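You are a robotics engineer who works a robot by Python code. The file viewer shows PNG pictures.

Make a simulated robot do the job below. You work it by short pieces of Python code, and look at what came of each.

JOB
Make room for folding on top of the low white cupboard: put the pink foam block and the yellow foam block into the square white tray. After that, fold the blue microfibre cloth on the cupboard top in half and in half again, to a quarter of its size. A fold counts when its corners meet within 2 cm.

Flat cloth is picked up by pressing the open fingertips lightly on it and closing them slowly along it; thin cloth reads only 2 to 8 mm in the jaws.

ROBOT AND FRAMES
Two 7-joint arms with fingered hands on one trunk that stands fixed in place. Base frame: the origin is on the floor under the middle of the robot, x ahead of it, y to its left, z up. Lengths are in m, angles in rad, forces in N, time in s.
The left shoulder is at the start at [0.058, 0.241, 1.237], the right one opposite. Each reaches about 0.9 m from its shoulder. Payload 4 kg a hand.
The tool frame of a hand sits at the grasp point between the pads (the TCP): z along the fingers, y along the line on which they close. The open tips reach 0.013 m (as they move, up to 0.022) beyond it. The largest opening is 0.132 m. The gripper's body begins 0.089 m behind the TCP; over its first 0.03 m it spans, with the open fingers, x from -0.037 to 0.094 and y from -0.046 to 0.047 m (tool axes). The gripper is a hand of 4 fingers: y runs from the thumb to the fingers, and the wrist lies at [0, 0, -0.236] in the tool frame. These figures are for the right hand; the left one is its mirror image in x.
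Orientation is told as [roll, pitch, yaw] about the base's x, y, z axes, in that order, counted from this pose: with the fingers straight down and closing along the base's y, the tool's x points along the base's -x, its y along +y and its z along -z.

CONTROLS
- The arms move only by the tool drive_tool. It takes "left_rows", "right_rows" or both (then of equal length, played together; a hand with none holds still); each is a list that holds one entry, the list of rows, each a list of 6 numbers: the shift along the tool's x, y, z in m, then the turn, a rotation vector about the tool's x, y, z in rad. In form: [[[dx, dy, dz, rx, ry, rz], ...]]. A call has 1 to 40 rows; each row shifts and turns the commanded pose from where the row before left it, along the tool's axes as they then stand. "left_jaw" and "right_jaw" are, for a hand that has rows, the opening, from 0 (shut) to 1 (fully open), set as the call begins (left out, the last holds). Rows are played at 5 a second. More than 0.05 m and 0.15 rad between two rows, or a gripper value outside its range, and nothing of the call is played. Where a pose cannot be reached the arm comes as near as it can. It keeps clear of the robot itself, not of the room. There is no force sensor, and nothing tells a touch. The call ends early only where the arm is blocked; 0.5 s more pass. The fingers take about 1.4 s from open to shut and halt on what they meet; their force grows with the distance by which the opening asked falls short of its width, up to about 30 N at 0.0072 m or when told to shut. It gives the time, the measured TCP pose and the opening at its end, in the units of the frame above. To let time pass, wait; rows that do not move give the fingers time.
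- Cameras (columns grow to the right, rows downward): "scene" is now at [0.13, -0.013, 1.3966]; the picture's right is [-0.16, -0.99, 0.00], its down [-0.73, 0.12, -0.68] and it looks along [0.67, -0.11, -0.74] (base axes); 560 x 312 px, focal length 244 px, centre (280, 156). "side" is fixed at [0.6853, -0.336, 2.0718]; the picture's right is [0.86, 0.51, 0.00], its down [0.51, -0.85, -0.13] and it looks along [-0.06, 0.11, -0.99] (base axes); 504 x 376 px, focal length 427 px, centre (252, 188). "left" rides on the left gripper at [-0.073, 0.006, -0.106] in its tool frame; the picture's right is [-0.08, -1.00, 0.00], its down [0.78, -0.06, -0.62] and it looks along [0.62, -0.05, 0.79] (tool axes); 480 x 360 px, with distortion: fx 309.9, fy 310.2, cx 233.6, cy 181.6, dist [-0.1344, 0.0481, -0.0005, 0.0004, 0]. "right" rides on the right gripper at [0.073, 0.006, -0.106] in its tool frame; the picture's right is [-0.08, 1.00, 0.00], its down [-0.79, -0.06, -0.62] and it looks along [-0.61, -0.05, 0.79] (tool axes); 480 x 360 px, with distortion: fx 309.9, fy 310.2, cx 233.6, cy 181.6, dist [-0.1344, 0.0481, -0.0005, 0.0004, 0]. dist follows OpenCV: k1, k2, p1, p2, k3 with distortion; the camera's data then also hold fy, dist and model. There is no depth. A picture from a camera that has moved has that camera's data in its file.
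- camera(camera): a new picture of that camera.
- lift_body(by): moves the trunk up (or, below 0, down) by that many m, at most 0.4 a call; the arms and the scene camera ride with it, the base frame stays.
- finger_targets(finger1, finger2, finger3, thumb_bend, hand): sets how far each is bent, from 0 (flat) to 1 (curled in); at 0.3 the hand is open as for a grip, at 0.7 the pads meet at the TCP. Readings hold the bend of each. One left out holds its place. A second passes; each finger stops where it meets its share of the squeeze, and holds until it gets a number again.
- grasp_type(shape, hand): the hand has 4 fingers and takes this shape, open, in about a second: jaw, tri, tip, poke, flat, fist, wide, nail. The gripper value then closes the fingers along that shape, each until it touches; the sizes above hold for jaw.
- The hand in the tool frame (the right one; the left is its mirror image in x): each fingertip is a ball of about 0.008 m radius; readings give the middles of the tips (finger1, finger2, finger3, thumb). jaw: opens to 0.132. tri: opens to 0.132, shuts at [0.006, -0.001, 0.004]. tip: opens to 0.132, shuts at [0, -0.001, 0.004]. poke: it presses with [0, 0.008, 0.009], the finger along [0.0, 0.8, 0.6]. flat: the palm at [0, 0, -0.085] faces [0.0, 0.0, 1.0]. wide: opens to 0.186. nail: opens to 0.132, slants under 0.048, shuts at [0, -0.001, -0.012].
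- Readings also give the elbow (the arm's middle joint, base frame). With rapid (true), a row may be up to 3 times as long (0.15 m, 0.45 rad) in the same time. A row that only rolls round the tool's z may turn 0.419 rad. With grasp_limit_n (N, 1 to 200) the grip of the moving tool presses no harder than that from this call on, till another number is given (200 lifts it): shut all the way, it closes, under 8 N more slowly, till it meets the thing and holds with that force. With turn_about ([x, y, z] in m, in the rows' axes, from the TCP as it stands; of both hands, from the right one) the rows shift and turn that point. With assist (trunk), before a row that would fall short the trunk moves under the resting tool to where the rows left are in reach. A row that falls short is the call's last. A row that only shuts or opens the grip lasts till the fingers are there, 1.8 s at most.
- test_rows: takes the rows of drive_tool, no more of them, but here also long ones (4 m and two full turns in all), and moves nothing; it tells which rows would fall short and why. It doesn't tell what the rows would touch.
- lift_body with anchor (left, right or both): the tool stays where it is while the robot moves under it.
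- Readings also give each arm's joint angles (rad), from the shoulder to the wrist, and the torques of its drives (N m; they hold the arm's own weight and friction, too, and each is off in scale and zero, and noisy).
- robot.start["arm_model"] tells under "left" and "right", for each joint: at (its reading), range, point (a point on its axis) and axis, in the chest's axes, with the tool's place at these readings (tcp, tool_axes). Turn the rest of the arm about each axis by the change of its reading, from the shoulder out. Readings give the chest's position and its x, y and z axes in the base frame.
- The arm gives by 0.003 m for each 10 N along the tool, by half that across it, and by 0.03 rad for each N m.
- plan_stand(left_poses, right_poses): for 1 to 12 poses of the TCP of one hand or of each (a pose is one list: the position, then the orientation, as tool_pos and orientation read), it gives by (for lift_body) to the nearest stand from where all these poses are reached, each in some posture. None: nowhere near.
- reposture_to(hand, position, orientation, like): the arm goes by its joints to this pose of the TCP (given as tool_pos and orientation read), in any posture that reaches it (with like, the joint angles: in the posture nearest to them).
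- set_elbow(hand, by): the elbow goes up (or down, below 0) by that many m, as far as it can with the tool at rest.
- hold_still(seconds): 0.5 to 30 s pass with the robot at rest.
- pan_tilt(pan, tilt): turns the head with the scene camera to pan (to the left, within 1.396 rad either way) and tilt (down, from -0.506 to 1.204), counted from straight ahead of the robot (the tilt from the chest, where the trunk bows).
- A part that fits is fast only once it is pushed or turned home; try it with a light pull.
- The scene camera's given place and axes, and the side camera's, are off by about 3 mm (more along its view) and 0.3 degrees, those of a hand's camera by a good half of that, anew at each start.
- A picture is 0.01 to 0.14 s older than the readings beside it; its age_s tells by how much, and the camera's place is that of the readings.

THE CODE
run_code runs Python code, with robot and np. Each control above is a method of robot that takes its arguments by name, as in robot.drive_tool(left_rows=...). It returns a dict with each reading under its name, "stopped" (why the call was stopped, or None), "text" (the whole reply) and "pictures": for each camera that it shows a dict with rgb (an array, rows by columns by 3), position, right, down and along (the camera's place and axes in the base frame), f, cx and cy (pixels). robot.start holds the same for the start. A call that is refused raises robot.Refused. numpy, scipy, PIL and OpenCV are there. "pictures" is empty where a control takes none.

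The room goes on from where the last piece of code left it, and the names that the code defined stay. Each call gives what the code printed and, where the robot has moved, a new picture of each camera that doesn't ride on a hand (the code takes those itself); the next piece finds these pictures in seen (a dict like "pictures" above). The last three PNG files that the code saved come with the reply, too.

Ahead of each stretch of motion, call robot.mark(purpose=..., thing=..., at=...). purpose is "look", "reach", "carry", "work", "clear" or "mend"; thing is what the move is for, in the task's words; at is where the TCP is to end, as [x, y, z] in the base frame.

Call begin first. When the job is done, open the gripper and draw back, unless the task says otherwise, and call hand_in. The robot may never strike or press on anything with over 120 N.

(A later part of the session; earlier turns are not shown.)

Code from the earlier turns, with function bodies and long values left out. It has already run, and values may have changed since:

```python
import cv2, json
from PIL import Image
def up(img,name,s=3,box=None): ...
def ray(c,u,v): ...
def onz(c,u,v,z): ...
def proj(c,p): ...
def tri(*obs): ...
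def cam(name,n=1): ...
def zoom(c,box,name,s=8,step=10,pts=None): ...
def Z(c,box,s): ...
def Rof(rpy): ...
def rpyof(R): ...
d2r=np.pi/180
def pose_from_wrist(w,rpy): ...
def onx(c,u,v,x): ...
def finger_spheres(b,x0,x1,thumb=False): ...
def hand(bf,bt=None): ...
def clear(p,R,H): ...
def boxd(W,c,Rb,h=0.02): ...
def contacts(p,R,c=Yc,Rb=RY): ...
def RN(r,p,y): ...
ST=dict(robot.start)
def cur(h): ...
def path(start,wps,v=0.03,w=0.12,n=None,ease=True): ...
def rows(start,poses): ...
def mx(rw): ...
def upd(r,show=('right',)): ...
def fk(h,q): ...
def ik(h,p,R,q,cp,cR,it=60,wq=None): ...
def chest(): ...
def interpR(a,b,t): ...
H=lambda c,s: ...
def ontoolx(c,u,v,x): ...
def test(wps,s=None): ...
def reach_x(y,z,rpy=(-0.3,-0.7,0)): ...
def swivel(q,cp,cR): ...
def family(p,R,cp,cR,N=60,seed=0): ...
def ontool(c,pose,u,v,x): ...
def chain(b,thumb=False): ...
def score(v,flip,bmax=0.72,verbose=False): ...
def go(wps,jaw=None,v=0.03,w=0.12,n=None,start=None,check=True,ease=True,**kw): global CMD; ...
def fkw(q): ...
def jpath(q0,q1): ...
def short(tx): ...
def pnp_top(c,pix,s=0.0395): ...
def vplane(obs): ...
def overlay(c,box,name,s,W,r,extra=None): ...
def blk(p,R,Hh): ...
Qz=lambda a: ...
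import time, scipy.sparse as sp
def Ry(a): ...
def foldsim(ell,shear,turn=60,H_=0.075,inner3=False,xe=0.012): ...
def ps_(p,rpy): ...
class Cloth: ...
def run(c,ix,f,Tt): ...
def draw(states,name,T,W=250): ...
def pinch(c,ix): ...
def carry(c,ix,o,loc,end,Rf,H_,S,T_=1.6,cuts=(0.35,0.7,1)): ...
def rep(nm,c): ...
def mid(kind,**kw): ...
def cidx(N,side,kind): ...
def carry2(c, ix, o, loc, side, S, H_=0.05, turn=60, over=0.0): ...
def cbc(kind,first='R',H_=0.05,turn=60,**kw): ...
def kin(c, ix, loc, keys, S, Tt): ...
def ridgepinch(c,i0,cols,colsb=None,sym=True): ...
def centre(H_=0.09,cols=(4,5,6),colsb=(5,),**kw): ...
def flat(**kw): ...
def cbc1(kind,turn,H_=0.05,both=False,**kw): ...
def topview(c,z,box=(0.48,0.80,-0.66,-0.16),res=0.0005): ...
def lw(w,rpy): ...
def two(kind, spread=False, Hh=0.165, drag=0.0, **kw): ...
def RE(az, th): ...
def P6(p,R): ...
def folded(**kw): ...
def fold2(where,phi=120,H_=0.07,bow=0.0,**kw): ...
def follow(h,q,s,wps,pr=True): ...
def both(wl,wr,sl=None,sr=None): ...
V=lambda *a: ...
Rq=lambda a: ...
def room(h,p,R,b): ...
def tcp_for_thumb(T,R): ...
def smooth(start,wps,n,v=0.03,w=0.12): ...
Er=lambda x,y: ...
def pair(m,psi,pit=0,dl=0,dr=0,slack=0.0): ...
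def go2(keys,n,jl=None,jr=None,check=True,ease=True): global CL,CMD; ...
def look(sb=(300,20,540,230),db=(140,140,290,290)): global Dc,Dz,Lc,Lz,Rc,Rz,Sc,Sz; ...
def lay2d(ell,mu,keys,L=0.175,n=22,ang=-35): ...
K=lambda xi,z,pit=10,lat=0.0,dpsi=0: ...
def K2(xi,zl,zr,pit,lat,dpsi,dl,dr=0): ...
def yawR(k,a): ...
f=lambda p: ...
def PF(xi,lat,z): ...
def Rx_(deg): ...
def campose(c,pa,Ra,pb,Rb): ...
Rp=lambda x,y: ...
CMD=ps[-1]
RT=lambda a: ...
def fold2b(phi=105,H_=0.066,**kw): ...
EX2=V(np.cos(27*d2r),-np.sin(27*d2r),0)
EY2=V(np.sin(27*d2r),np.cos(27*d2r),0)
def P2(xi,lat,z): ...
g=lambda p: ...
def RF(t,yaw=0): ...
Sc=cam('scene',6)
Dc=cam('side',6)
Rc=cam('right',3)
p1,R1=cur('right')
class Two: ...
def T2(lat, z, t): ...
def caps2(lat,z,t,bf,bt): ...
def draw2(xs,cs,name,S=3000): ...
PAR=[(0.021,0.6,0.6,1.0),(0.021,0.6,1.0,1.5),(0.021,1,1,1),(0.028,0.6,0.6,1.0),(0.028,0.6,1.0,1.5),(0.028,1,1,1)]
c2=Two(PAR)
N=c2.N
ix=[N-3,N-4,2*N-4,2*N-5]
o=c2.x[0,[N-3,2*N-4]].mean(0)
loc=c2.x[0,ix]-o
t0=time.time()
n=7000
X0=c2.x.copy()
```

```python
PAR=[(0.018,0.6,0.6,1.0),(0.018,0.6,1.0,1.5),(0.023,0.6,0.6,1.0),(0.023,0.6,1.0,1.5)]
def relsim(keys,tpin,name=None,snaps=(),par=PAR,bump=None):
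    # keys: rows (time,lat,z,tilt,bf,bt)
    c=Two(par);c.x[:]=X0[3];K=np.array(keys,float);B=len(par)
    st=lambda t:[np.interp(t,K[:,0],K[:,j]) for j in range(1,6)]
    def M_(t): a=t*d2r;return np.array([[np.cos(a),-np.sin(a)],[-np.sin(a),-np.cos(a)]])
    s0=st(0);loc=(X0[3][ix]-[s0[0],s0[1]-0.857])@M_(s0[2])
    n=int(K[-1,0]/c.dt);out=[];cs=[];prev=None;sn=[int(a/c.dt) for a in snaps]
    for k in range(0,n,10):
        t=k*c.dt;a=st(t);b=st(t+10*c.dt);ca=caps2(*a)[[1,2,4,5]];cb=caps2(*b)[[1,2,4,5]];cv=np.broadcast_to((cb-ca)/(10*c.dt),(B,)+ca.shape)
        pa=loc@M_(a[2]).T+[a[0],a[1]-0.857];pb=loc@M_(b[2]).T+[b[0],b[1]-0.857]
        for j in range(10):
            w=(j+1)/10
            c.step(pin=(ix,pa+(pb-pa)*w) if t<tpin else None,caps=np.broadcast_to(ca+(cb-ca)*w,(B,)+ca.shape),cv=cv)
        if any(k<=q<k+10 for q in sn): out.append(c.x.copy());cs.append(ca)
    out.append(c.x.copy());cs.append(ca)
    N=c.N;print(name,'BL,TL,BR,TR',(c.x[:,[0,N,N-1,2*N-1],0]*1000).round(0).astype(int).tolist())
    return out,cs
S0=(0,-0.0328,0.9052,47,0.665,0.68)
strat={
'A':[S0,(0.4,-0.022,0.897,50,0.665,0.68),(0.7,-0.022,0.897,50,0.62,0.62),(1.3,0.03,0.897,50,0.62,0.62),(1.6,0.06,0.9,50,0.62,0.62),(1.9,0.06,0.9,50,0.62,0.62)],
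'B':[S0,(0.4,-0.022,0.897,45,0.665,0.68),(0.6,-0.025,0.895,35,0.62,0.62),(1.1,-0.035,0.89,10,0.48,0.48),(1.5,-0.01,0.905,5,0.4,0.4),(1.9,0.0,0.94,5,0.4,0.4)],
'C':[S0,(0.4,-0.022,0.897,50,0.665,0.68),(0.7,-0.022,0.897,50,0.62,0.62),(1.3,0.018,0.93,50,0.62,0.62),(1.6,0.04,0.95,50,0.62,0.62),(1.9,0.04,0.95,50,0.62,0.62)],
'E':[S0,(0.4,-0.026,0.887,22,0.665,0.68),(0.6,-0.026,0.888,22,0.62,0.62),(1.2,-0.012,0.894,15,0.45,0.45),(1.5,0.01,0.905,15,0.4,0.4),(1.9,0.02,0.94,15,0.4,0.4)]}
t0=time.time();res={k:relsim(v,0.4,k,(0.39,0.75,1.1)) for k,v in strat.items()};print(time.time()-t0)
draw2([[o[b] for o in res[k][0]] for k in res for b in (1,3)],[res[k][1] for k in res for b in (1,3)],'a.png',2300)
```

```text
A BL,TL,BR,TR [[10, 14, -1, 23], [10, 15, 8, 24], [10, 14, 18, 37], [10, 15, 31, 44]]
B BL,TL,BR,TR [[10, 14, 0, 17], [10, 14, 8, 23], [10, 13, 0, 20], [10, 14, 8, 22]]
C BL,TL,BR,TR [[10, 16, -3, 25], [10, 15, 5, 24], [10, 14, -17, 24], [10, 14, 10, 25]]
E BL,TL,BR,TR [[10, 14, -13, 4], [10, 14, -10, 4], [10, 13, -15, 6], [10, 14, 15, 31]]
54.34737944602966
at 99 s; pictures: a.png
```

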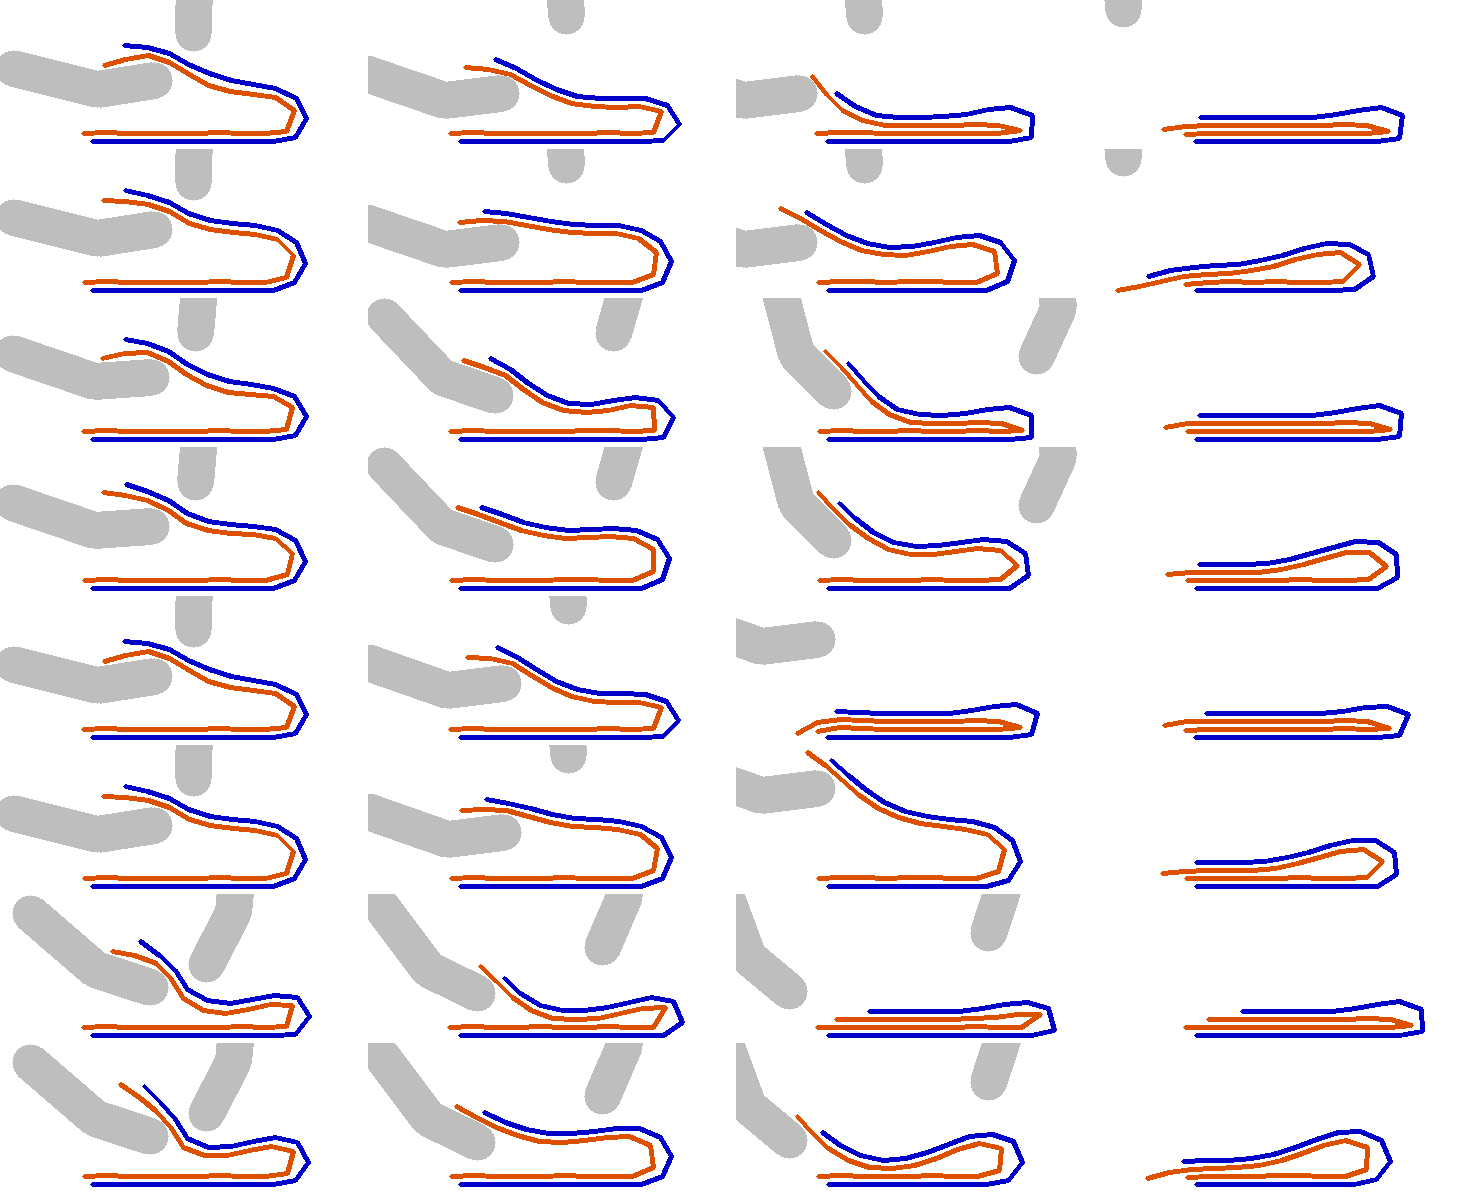

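```python
strat={
'T0':[S0,(0.6,-0.027,0.8815,0,0.665,0.68),(0.7,-0.027,0.8815,0,0.665,0.68),(1.4,-0.027,0.8815,0,0.42,0.68),(1.8,-0.027,0.92,0,0.42,0.68),(2.1,-0.027,0.93,0,0.42,0.68)],
'T10':[S0,(0.6,-0.025,0.884,8,0.665,0.68),(0.7,-0.025,0.884,8,0.665,0.68),(1.4,-0.025,0.884,8,0.45,0.68),(1.8,-0.02,0.92,8,0.45,0.68),(2.1,-0.02,0.93,8,0.45,0.68)]}
t0=time.time();res={k:relsim(v,0.65,k,(0.64,1.0,1.39)) for k,v in strat.items()};print(time.time()-t0)
draw2([[o[b] for o in res[k][0]] for k in res for b in (1,3)],[res[k][1] for k in res for b in (1,3)],'a.png',2300)
```

```text
T0 BL,TL,BR,TR [[10, 13, -1, 14], [10, 13, -1, 15], [10, 12, -2, 13], [10, 12, -2, 14]]
T10 BL,TL,BR,TR [[10, 14, -11, 4], [10, 14, -5, 11], [10, 13, -11, 4], [10, 13, 0, 15]]
21.600846767425537
at 99 s; pictures: a.png
```

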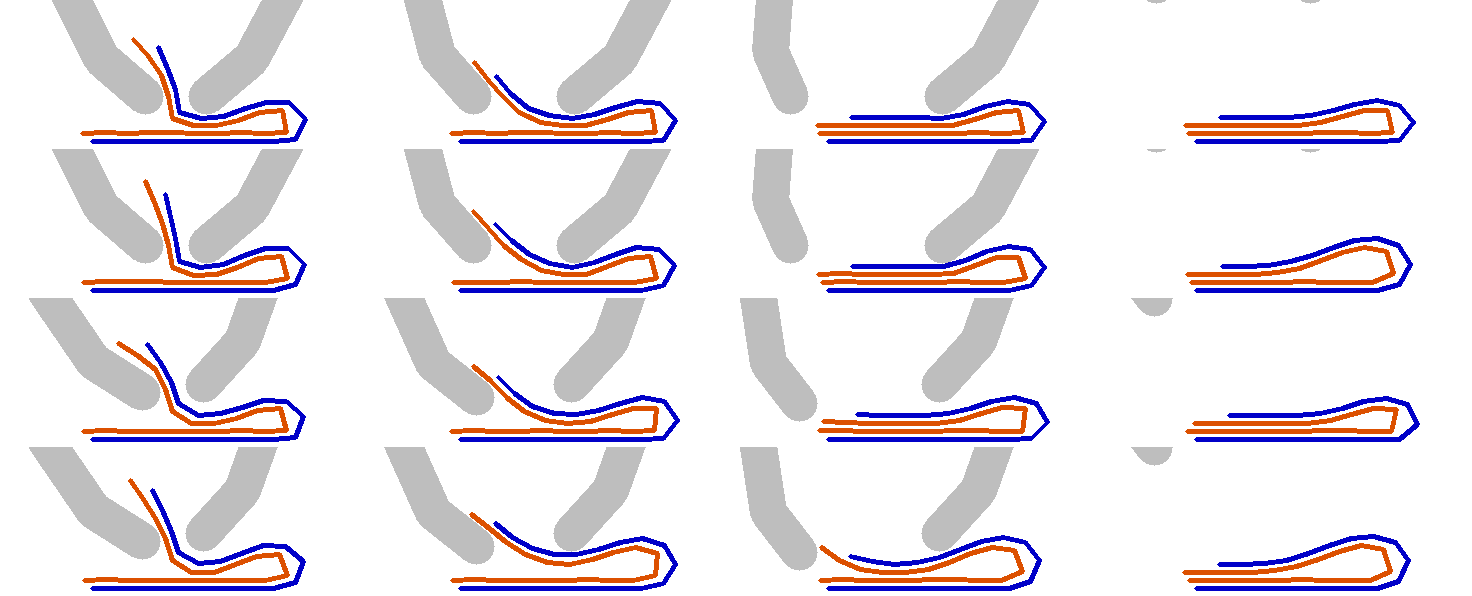

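```python
E1=P2(0.0165,-0.0265,0.879)
robot.mark(purpose='work',thing='blue microfibre cloth',at=[float(a) for a in E1])
wp=[(P2(0.0155,-0.027,0.892),RF(26,4)),(E1,RF(0,2))]
print([np.round(room('right',p,R,0.62),4) for p,R in wp])
r=go(wp,v=0.008,w=0.11,start=CMD)
print(ST['right_fingertips'],g(cur('right')[0]))
look((330,90,450,190),(180,165,260,245))
zoom(Rc,(130,40,450,300),'a.png',4)
```

```text
[array([0.0145, 0.0971, 0.0608]), array([0.011 , 0.0946, 0.0786])]
t 101.1 stopped None
right [0.5419, -0.2713, 0.8811] [  0.1  -0.2 -24.7] gap 0.008 bend [0.76, 0.66, 0.62, 0.7] 
  q [2.639, 0.873, 0.78, 2.021, -1.253, -1.21, -0.225] elbow [0.3365, -0.4914, 1.2191] 
  tq [12.82, -3.69, 5.34, -2.5, 0.03, 0.12, -0.08]
rows (10, np.float64(0.004), np.float64(0.1)) err [-0.0006  0.0013  0.0021] [-0.  -0.2  0.3] ["right joints allow a turn about the tool's z of: [3.84, -2.793]"]
[[0.0221, -0.0052, 0.0004], [0.0006, 0.014, 0.0078], [-0.023, 0.0213, 0.0044], [-0.0008, -0.005, 0.0032]] (0.0154, -0.0256, 0.8811)
at 101 s; pictures: scene, side, b.png, c.png, a.png
```

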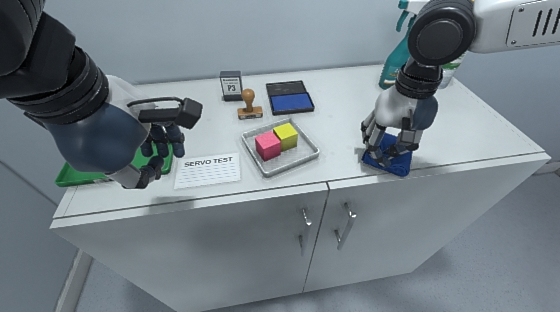

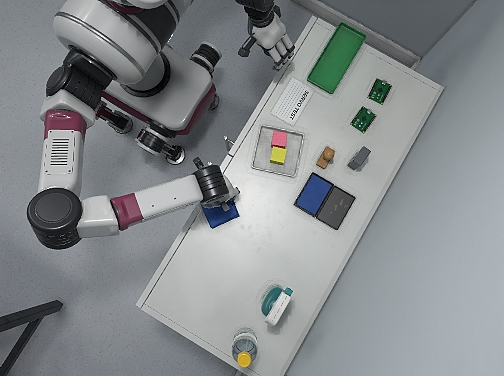

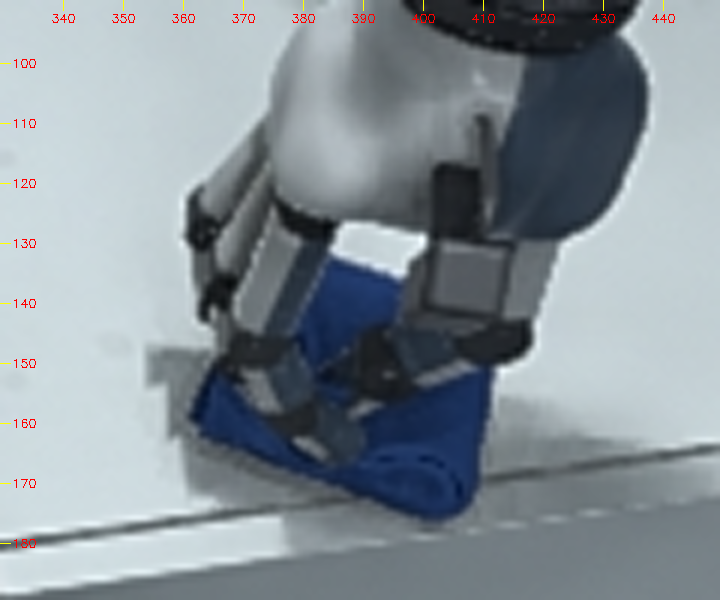

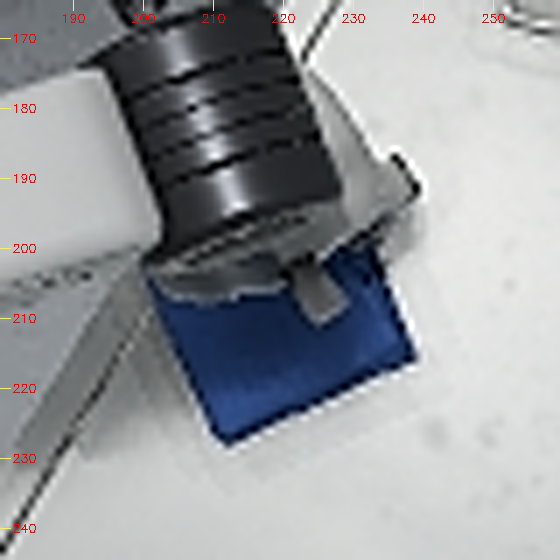

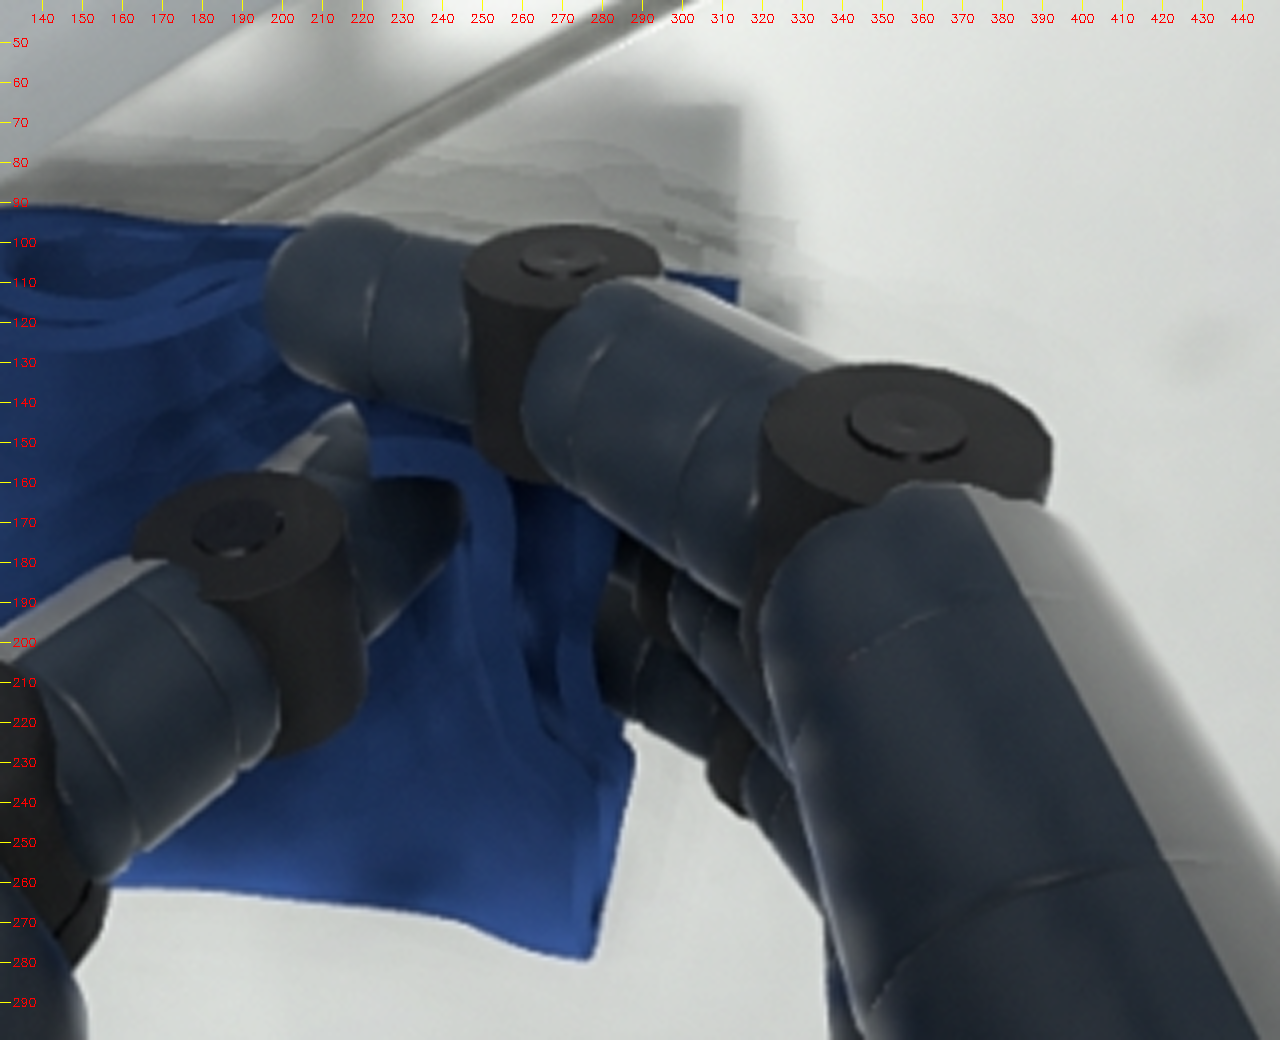

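```python
p1,R1=cur('right')
Sc=cam('scene',6);Dc=cam('side',6);Rc=cam('right',3)
zoom(Sc,(350,125,420,182),'b.png',16)
im=Rc['rgb'].astype(float);Rb=dict(Rc);Rb['rgb']=np.clip((im/255)**0.7*300,0,255).astype(np.uint8)
zoom(Rb,(70,70,350,290),'a.png',5)
for z in (0.860,0.863): print('TL',g(onz(Rc,314,109,z)))
for nm,uv in (('thumb',p1+R1@V(-0.0008,-0.005,0.0032)),('f2',p1+R1@V(0.0006,0.014,0.0078)),('f1',p1+R1@V(0.0221,-0.0052,0.0004))): print(nm,g(uv))
p,e=tri((Rc,277,279),(Sc,384.5,132));print('CR',g(p),e)
p,e=tri((Rc,277,279),(Dc,239,215.5));print('CR',g(p),e)
for nm,uv in (('TR',(279,166)),('BR',(222,154))):
    o,d=ray(Rc,*uv)
    print(nm,[(R1.T@(o+d*t-p1)).round(4).tolist() for t in (0.10,0.105,0.11,0.115)])
```

```text
TL (0.0007, 0.0097, 0.86)
TL (-0.0007, 0.0089, 0.863)
thumb (0.0164, -0.0306, 0.8779)
f2 (0.0143, -0.0116, 0.8733)
f1 (-0.0065, -0.0317, 0.8806)
CR (0.0256, -0.0133, 0.929) [0.0006, 0.0006]
CR (0.0903, -0.0073, 0.8864) [0.0018, 0.0018]
TR [[0.0165, 0.0146, -0.0252], [0.0136, 0.0151, -0.0211], [0.0107, 0.0156, -0.0171], [0.0078, 0.0161, -0.0131]]
BR [[0.0205, -0.0034, -0.0222], [0.0178, -0.0038, -0.018], [0.0151, -0.0042, -0.0138], [0.0124, -0.0046, -0.0096]]
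at 101 s; pictures: b.png, a.png
```

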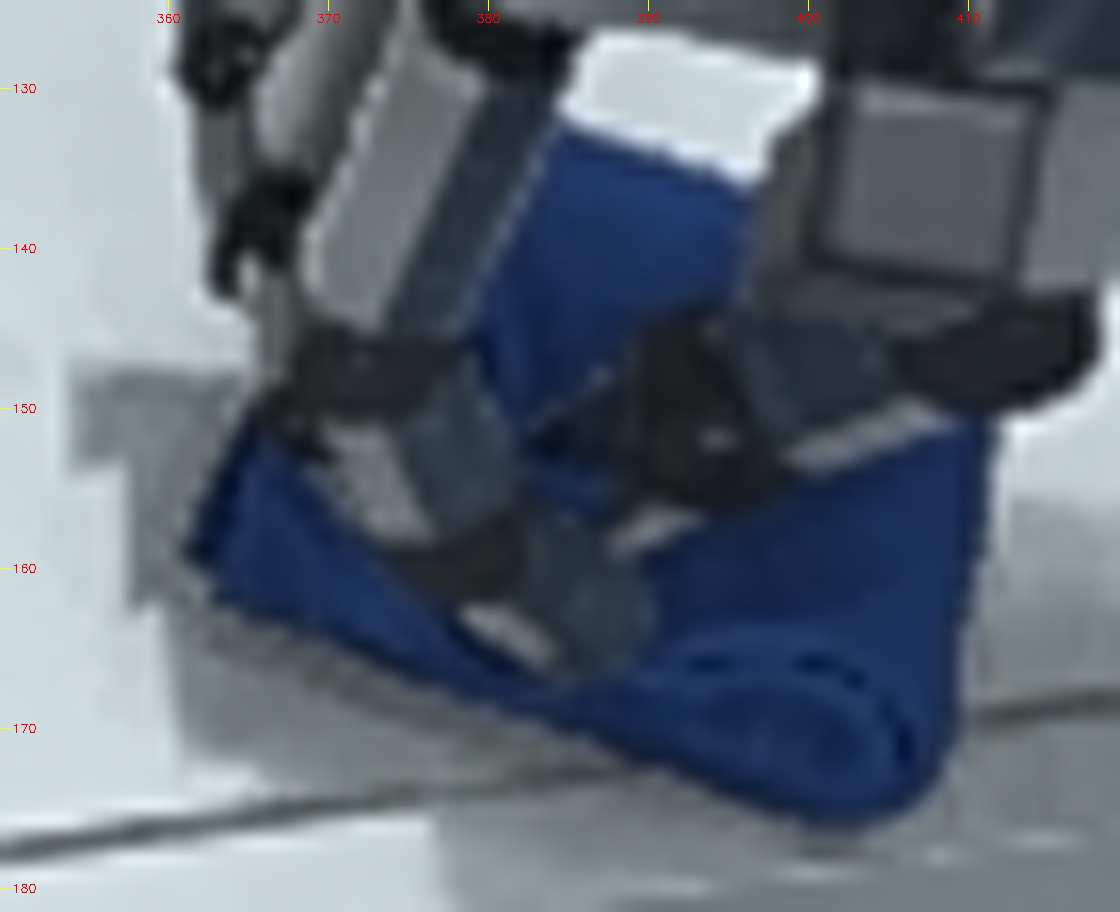

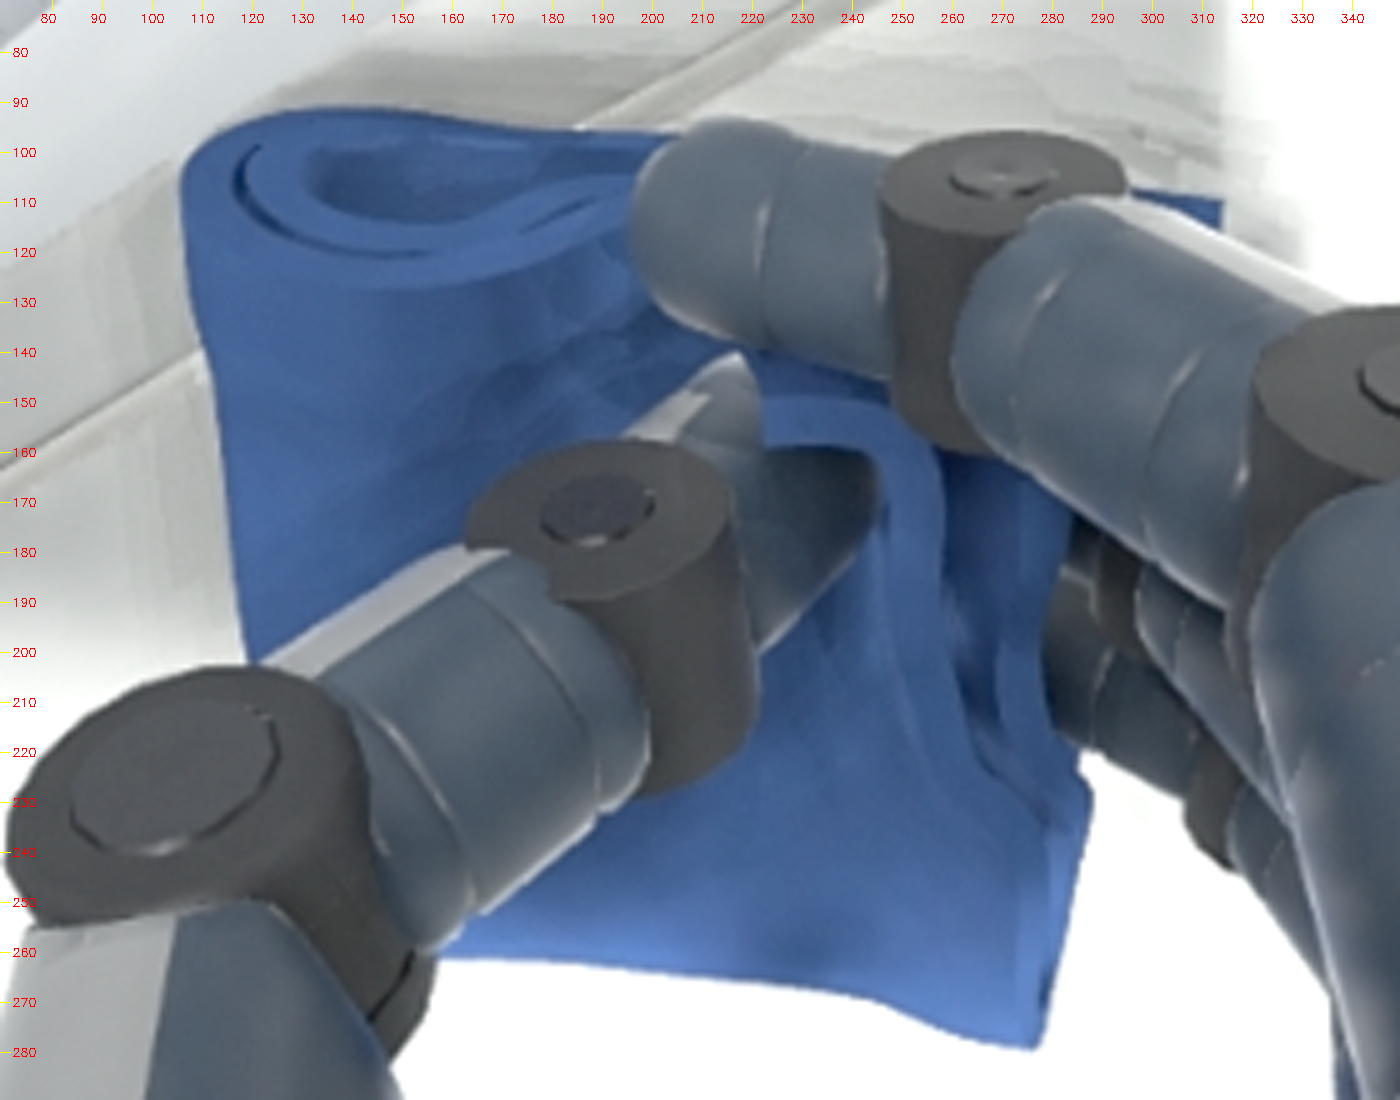

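```python
s=cur('right')
E2=(s[0]+EX2*0.001+EY2*0.002+V(0,0,-0.0035),s[1])
robot.mark(purpose='work',thing='blue microfibre cloth',at=[float(a) for a in E2[0]])
r=go([E2],n=1,start=s,ease=False)
robot.mark(purpose='clear',thing='blue microfibre cloth',at=[float(a) for a in E2[0]])
r=upd(robot.finger_targets(finger1=0.42,finger2=0.42,finger3=0.42,thumb_bend=0.70,hand='right'))
print(ST['right_fingertips'],g(cur('right')[0]))
time.sleep(1.5)
look((330,90,450,190),(180,165,260,245))
im=Rc['rgb'].astype(float);Rb=dict(Rc);Rb['rgb']=np.clip((im/255)**0.7*300,0,255).astype(np.uint8)
zoom(Rb,(80,60,420,300),'a.png',4)
```

```text
t 101.6 stopped None
right [0.5432, -0.2704, 0.8764] [  0.   -0.1 -24.7] gap 0.008 bend [0.76, 0.66, 0.62, 0.7] 
  q [2.628, 0.866, 0.778, 2.011, -1.255, -1.203, -0.229] elbow [0.3376, -0.4904, 1.2196] 
  tq [12.75, -4.03, 5.41, -2.73, 0.02, 0.14, -0.11]
rows (1, np.float64(0.004), np.float64(0.0)) err [-0.0005 -0.0004 -0.0012] [-0.   0.1 -0. ] ["right joints allow a turn about the tool's z of: [4.712, -2.793]"]
t 102.9 stopped None
right [0.5433, -0.2702, 0.8768] [  0.   -0.2 -24.7] gap 0.0187 bend [0.65, 0.56, 0.46, 0.7] 
  q [2.628, 0.866, 0.778, 2.012, -1.257, -1.203, -0.227] elbow [0.3376, -0.4904, 1.2196] 
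  tq [12.29, -4.07, 5.15, -2.4, 0.06, -0.1, -0.09]
[[0.0238, 0.0153, 0.007], [0.0001, 0.0292, 0.0079], [-0.0232, 0.0459, 0.0069], [0.0002, -0.0094, 0.0035]] (0.0161, -0.024, 0.8768)
at 104 s; pictures: scene, side, b.png, c.png, a.png
```

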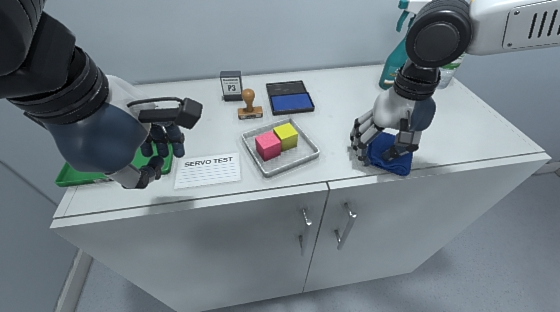

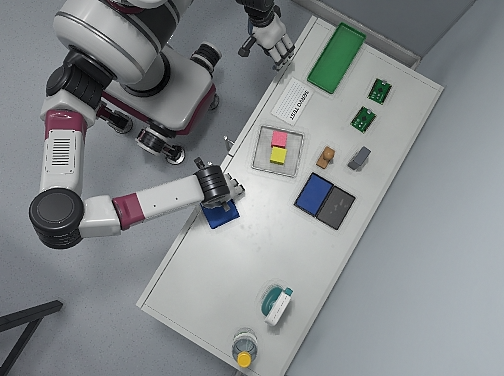

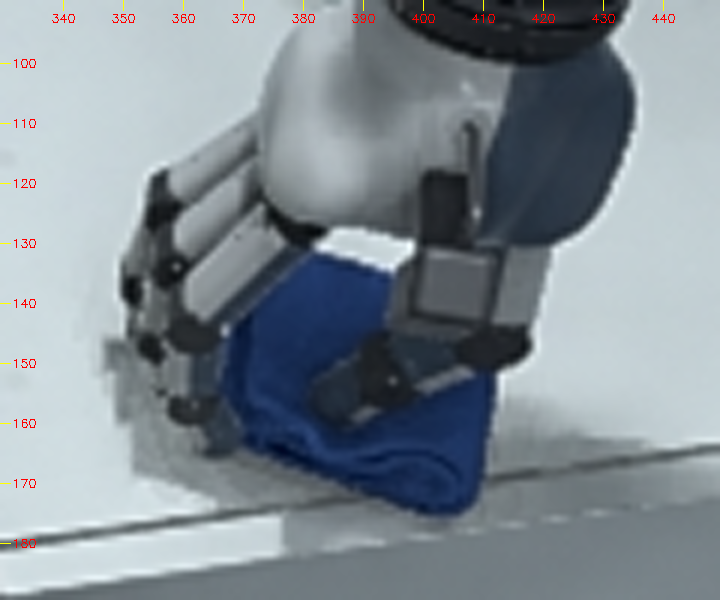

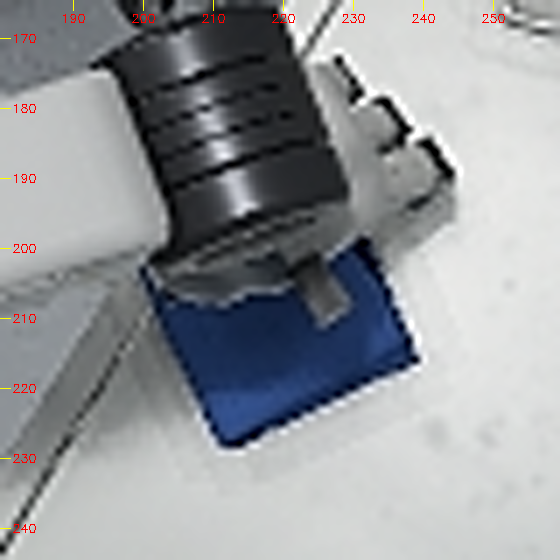

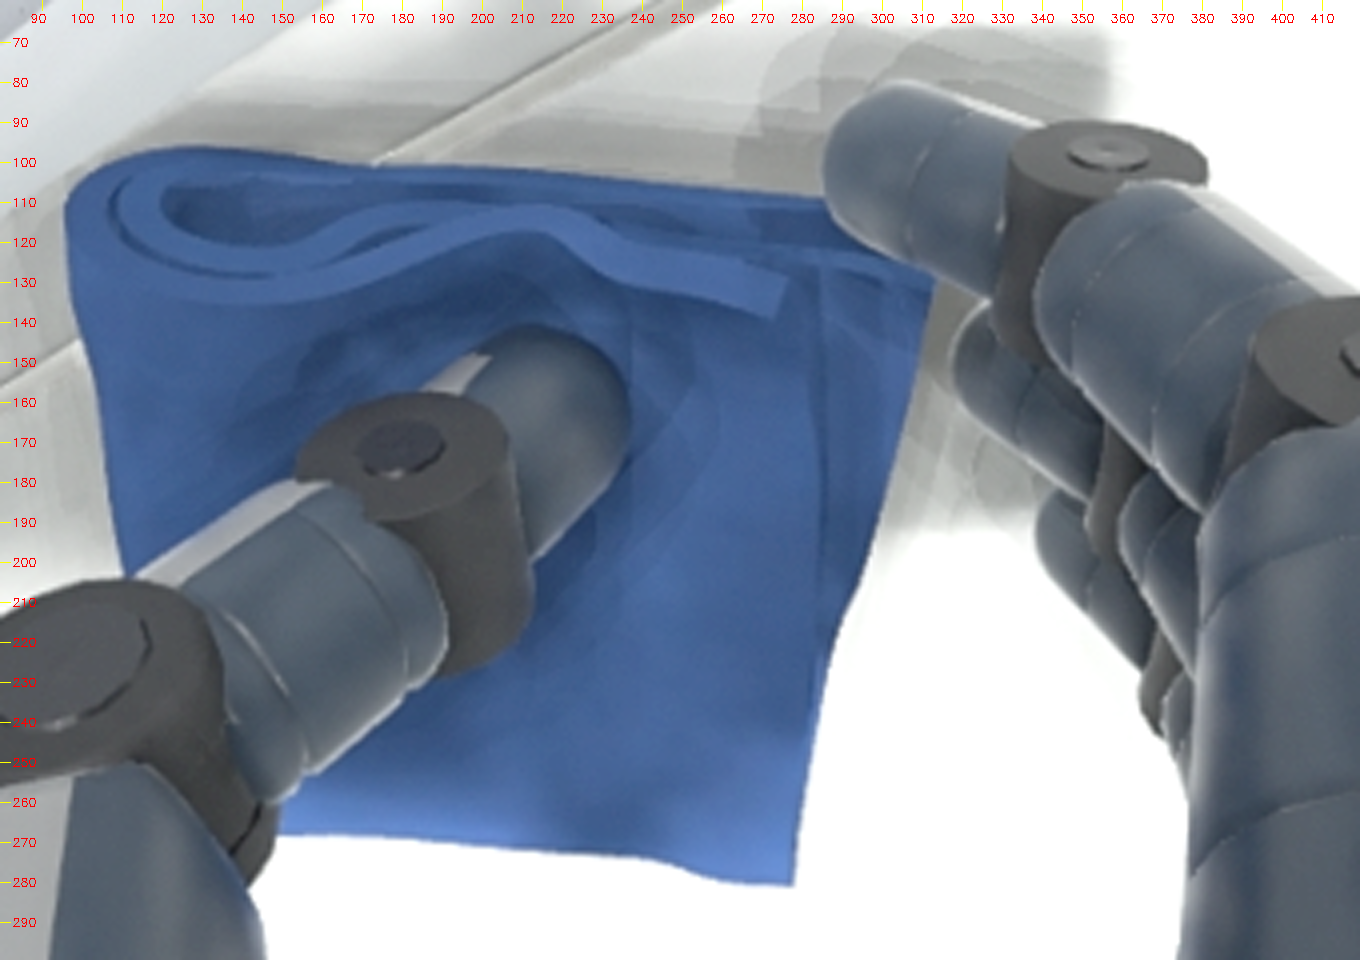

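```python
Rc=cam('right',8);Sc=cam('scene',8)
def enh(c,lo,hi,ch=2):
    d=dict(c);im=c['rgb'].astype(float)[...,ch];gq=np.clip((im-lo)/(hi-lo),0,1)*255;d['rgb']=np.repeat(gq[...,None],3,2).astype(np.uint8);return d
print(np.percentile(Rc['rgb'][115:200,240:300,2],[1,50,99]))
zoom(enh(Rc,45,115),(210,85,340,200),'a.png',10)
zoom(enh(Sc,50,150),(355,140,400,175),'b.png',22)
Rc1=Rc;P1c=cur('right')
for z in (0.868,0.872,0.876,0.88): print('BR',g(onz(Rc,274,134,z)))
```

```text
[ 60.  82. 103.]
BR (0.0102, -0.0077, 0.868)
BR (0.0079, -0.0082, 0.872)
BR (0.0056, -0.0088, 0.876)
BR (0.0033, -0.0093, 0.88)
at 104 s; pictures: a.png, b.png
```

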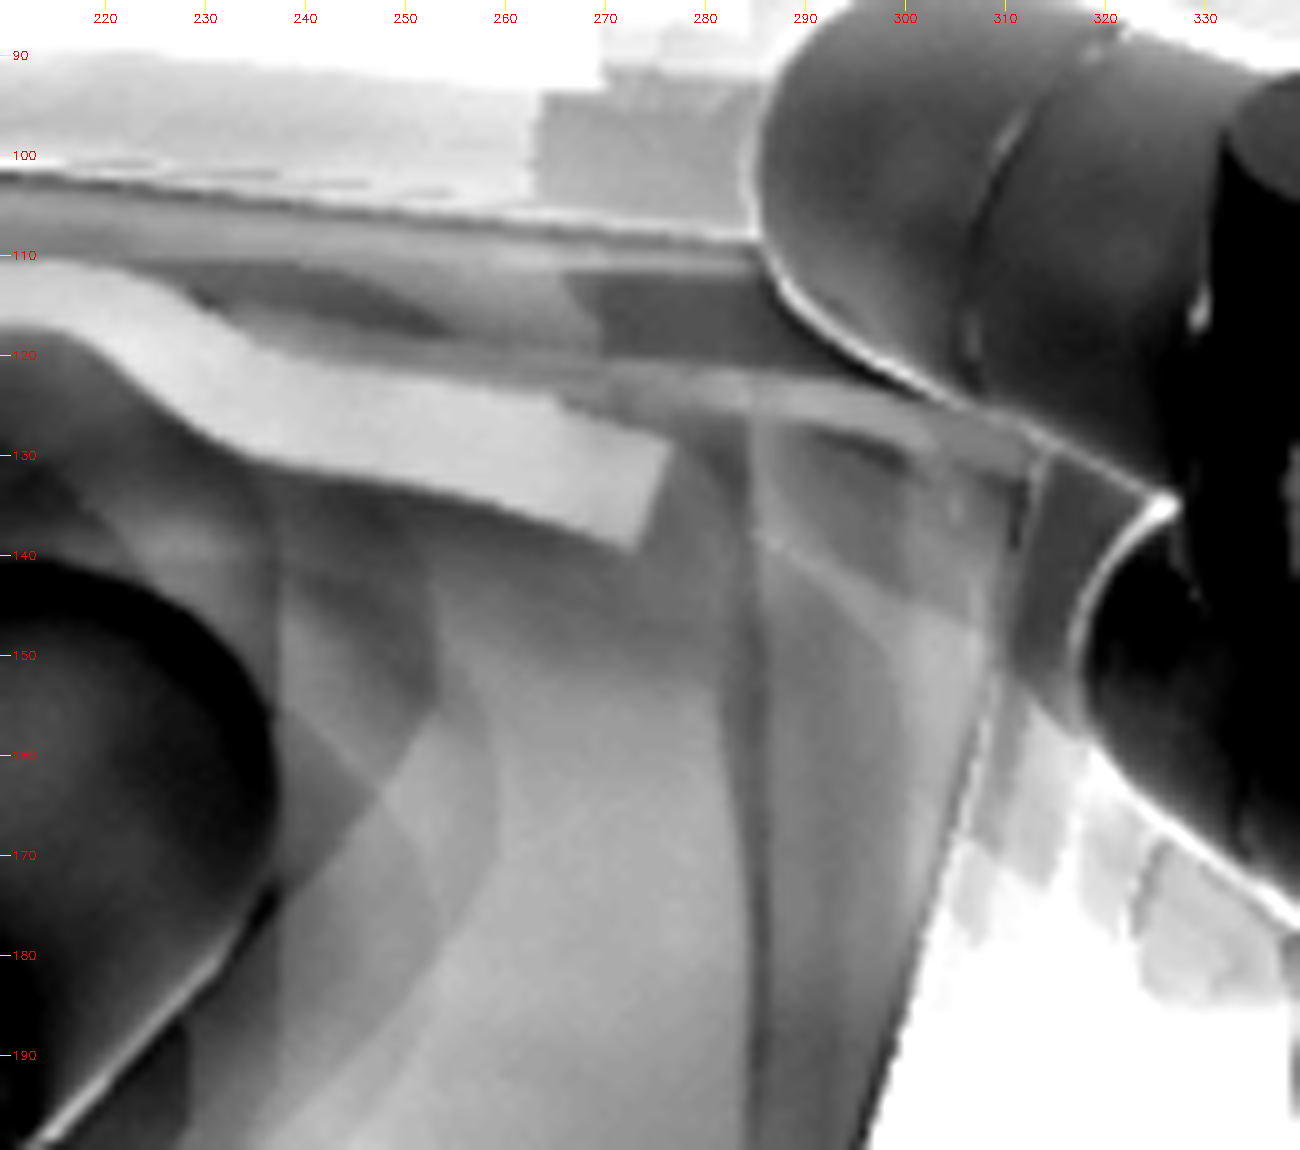

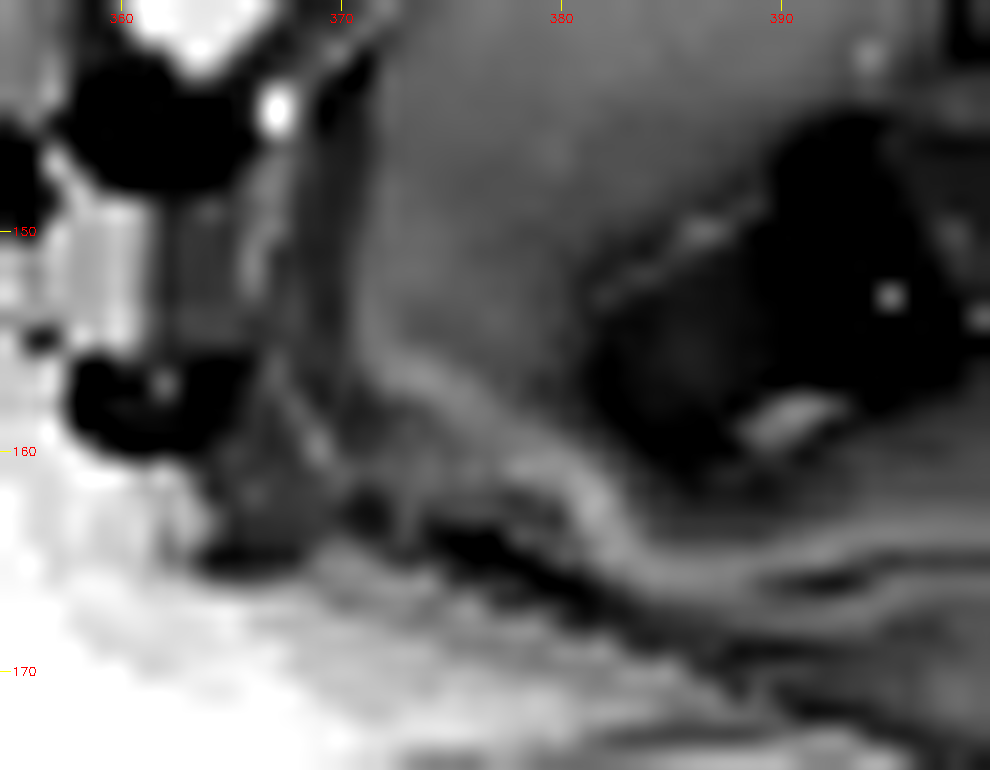

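```python
p,e=tri((Rc1,275,134),(Sc,371,156));print('BR',g(p),e)
print('TR',g(onz(Rc1,311,132,0.867)))
s=cur('right')
E3=(s[0]+EX2*0.0015+EY2*0.009+V(0,0,0.0015),s[1])
robot.mark(purpose='work',thing='blue microfibre cloth',at=[float(a) for a in E3[0]])
r=go([E3],n=3,start=s,ease=False)
print(ST['right_fingertips'],g(cur('right')[0]))
time.sleep(0.5)
Rc=cam('right',6);Sc=cam('scene',6);Dc=cam('side',4)
im=Rc['rgb'].astype(float);Rb=dict(Rc);Rb['rgb']=np.clip((im/255)**0.7*300,0,255).astype(np.uint8)
zoom(Rb,(60,60,400,300),'a.png',4)
zoom(enh(Rc,45,115),(200,85,330,200),'b.png',9)
zoom(Dc,(190,175,255,240),'c.png',12)
```

```text
BR (0.0098, -0.0059, 0.872) [0.0025, 0.0025]
TR (0.0103, 0.0083, 0.867)
t 104.7 stopped None
right [0.549, -0.2625, 0.8796] [  0.   -0.2 -24.7] gap 0.0502 bend [0.44, 0.42, 0.42, 0.7] 
  q [2.62, 0.836, 0.789, 1.991, -1.239, -1.197, -0.222] elbow [0.3421, -0.482, 1.2186] 
  tq [12.76, -3.21, 5.6, -2.6, -0.03, 0.17, -0.09]
rows (3, np.float64(0.003), np.float64(0.0)) err [0.0003 0.0004 0.0013] [-0. -0. -0.] ["right joints allow a turn about the tool's z of: [4.712, -2.793]"]
[[0.023, 0.0525, 0.0064], [0.0001, 0.0537, 0.0053], [-0.0232, 0.0541, 0.0055], [0.0, -0.0104, 0.0029]] (0.0177, -0.0145, 0.8796)
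at 105 s; pictures: scene, side, a.png, b.png, c.png
```

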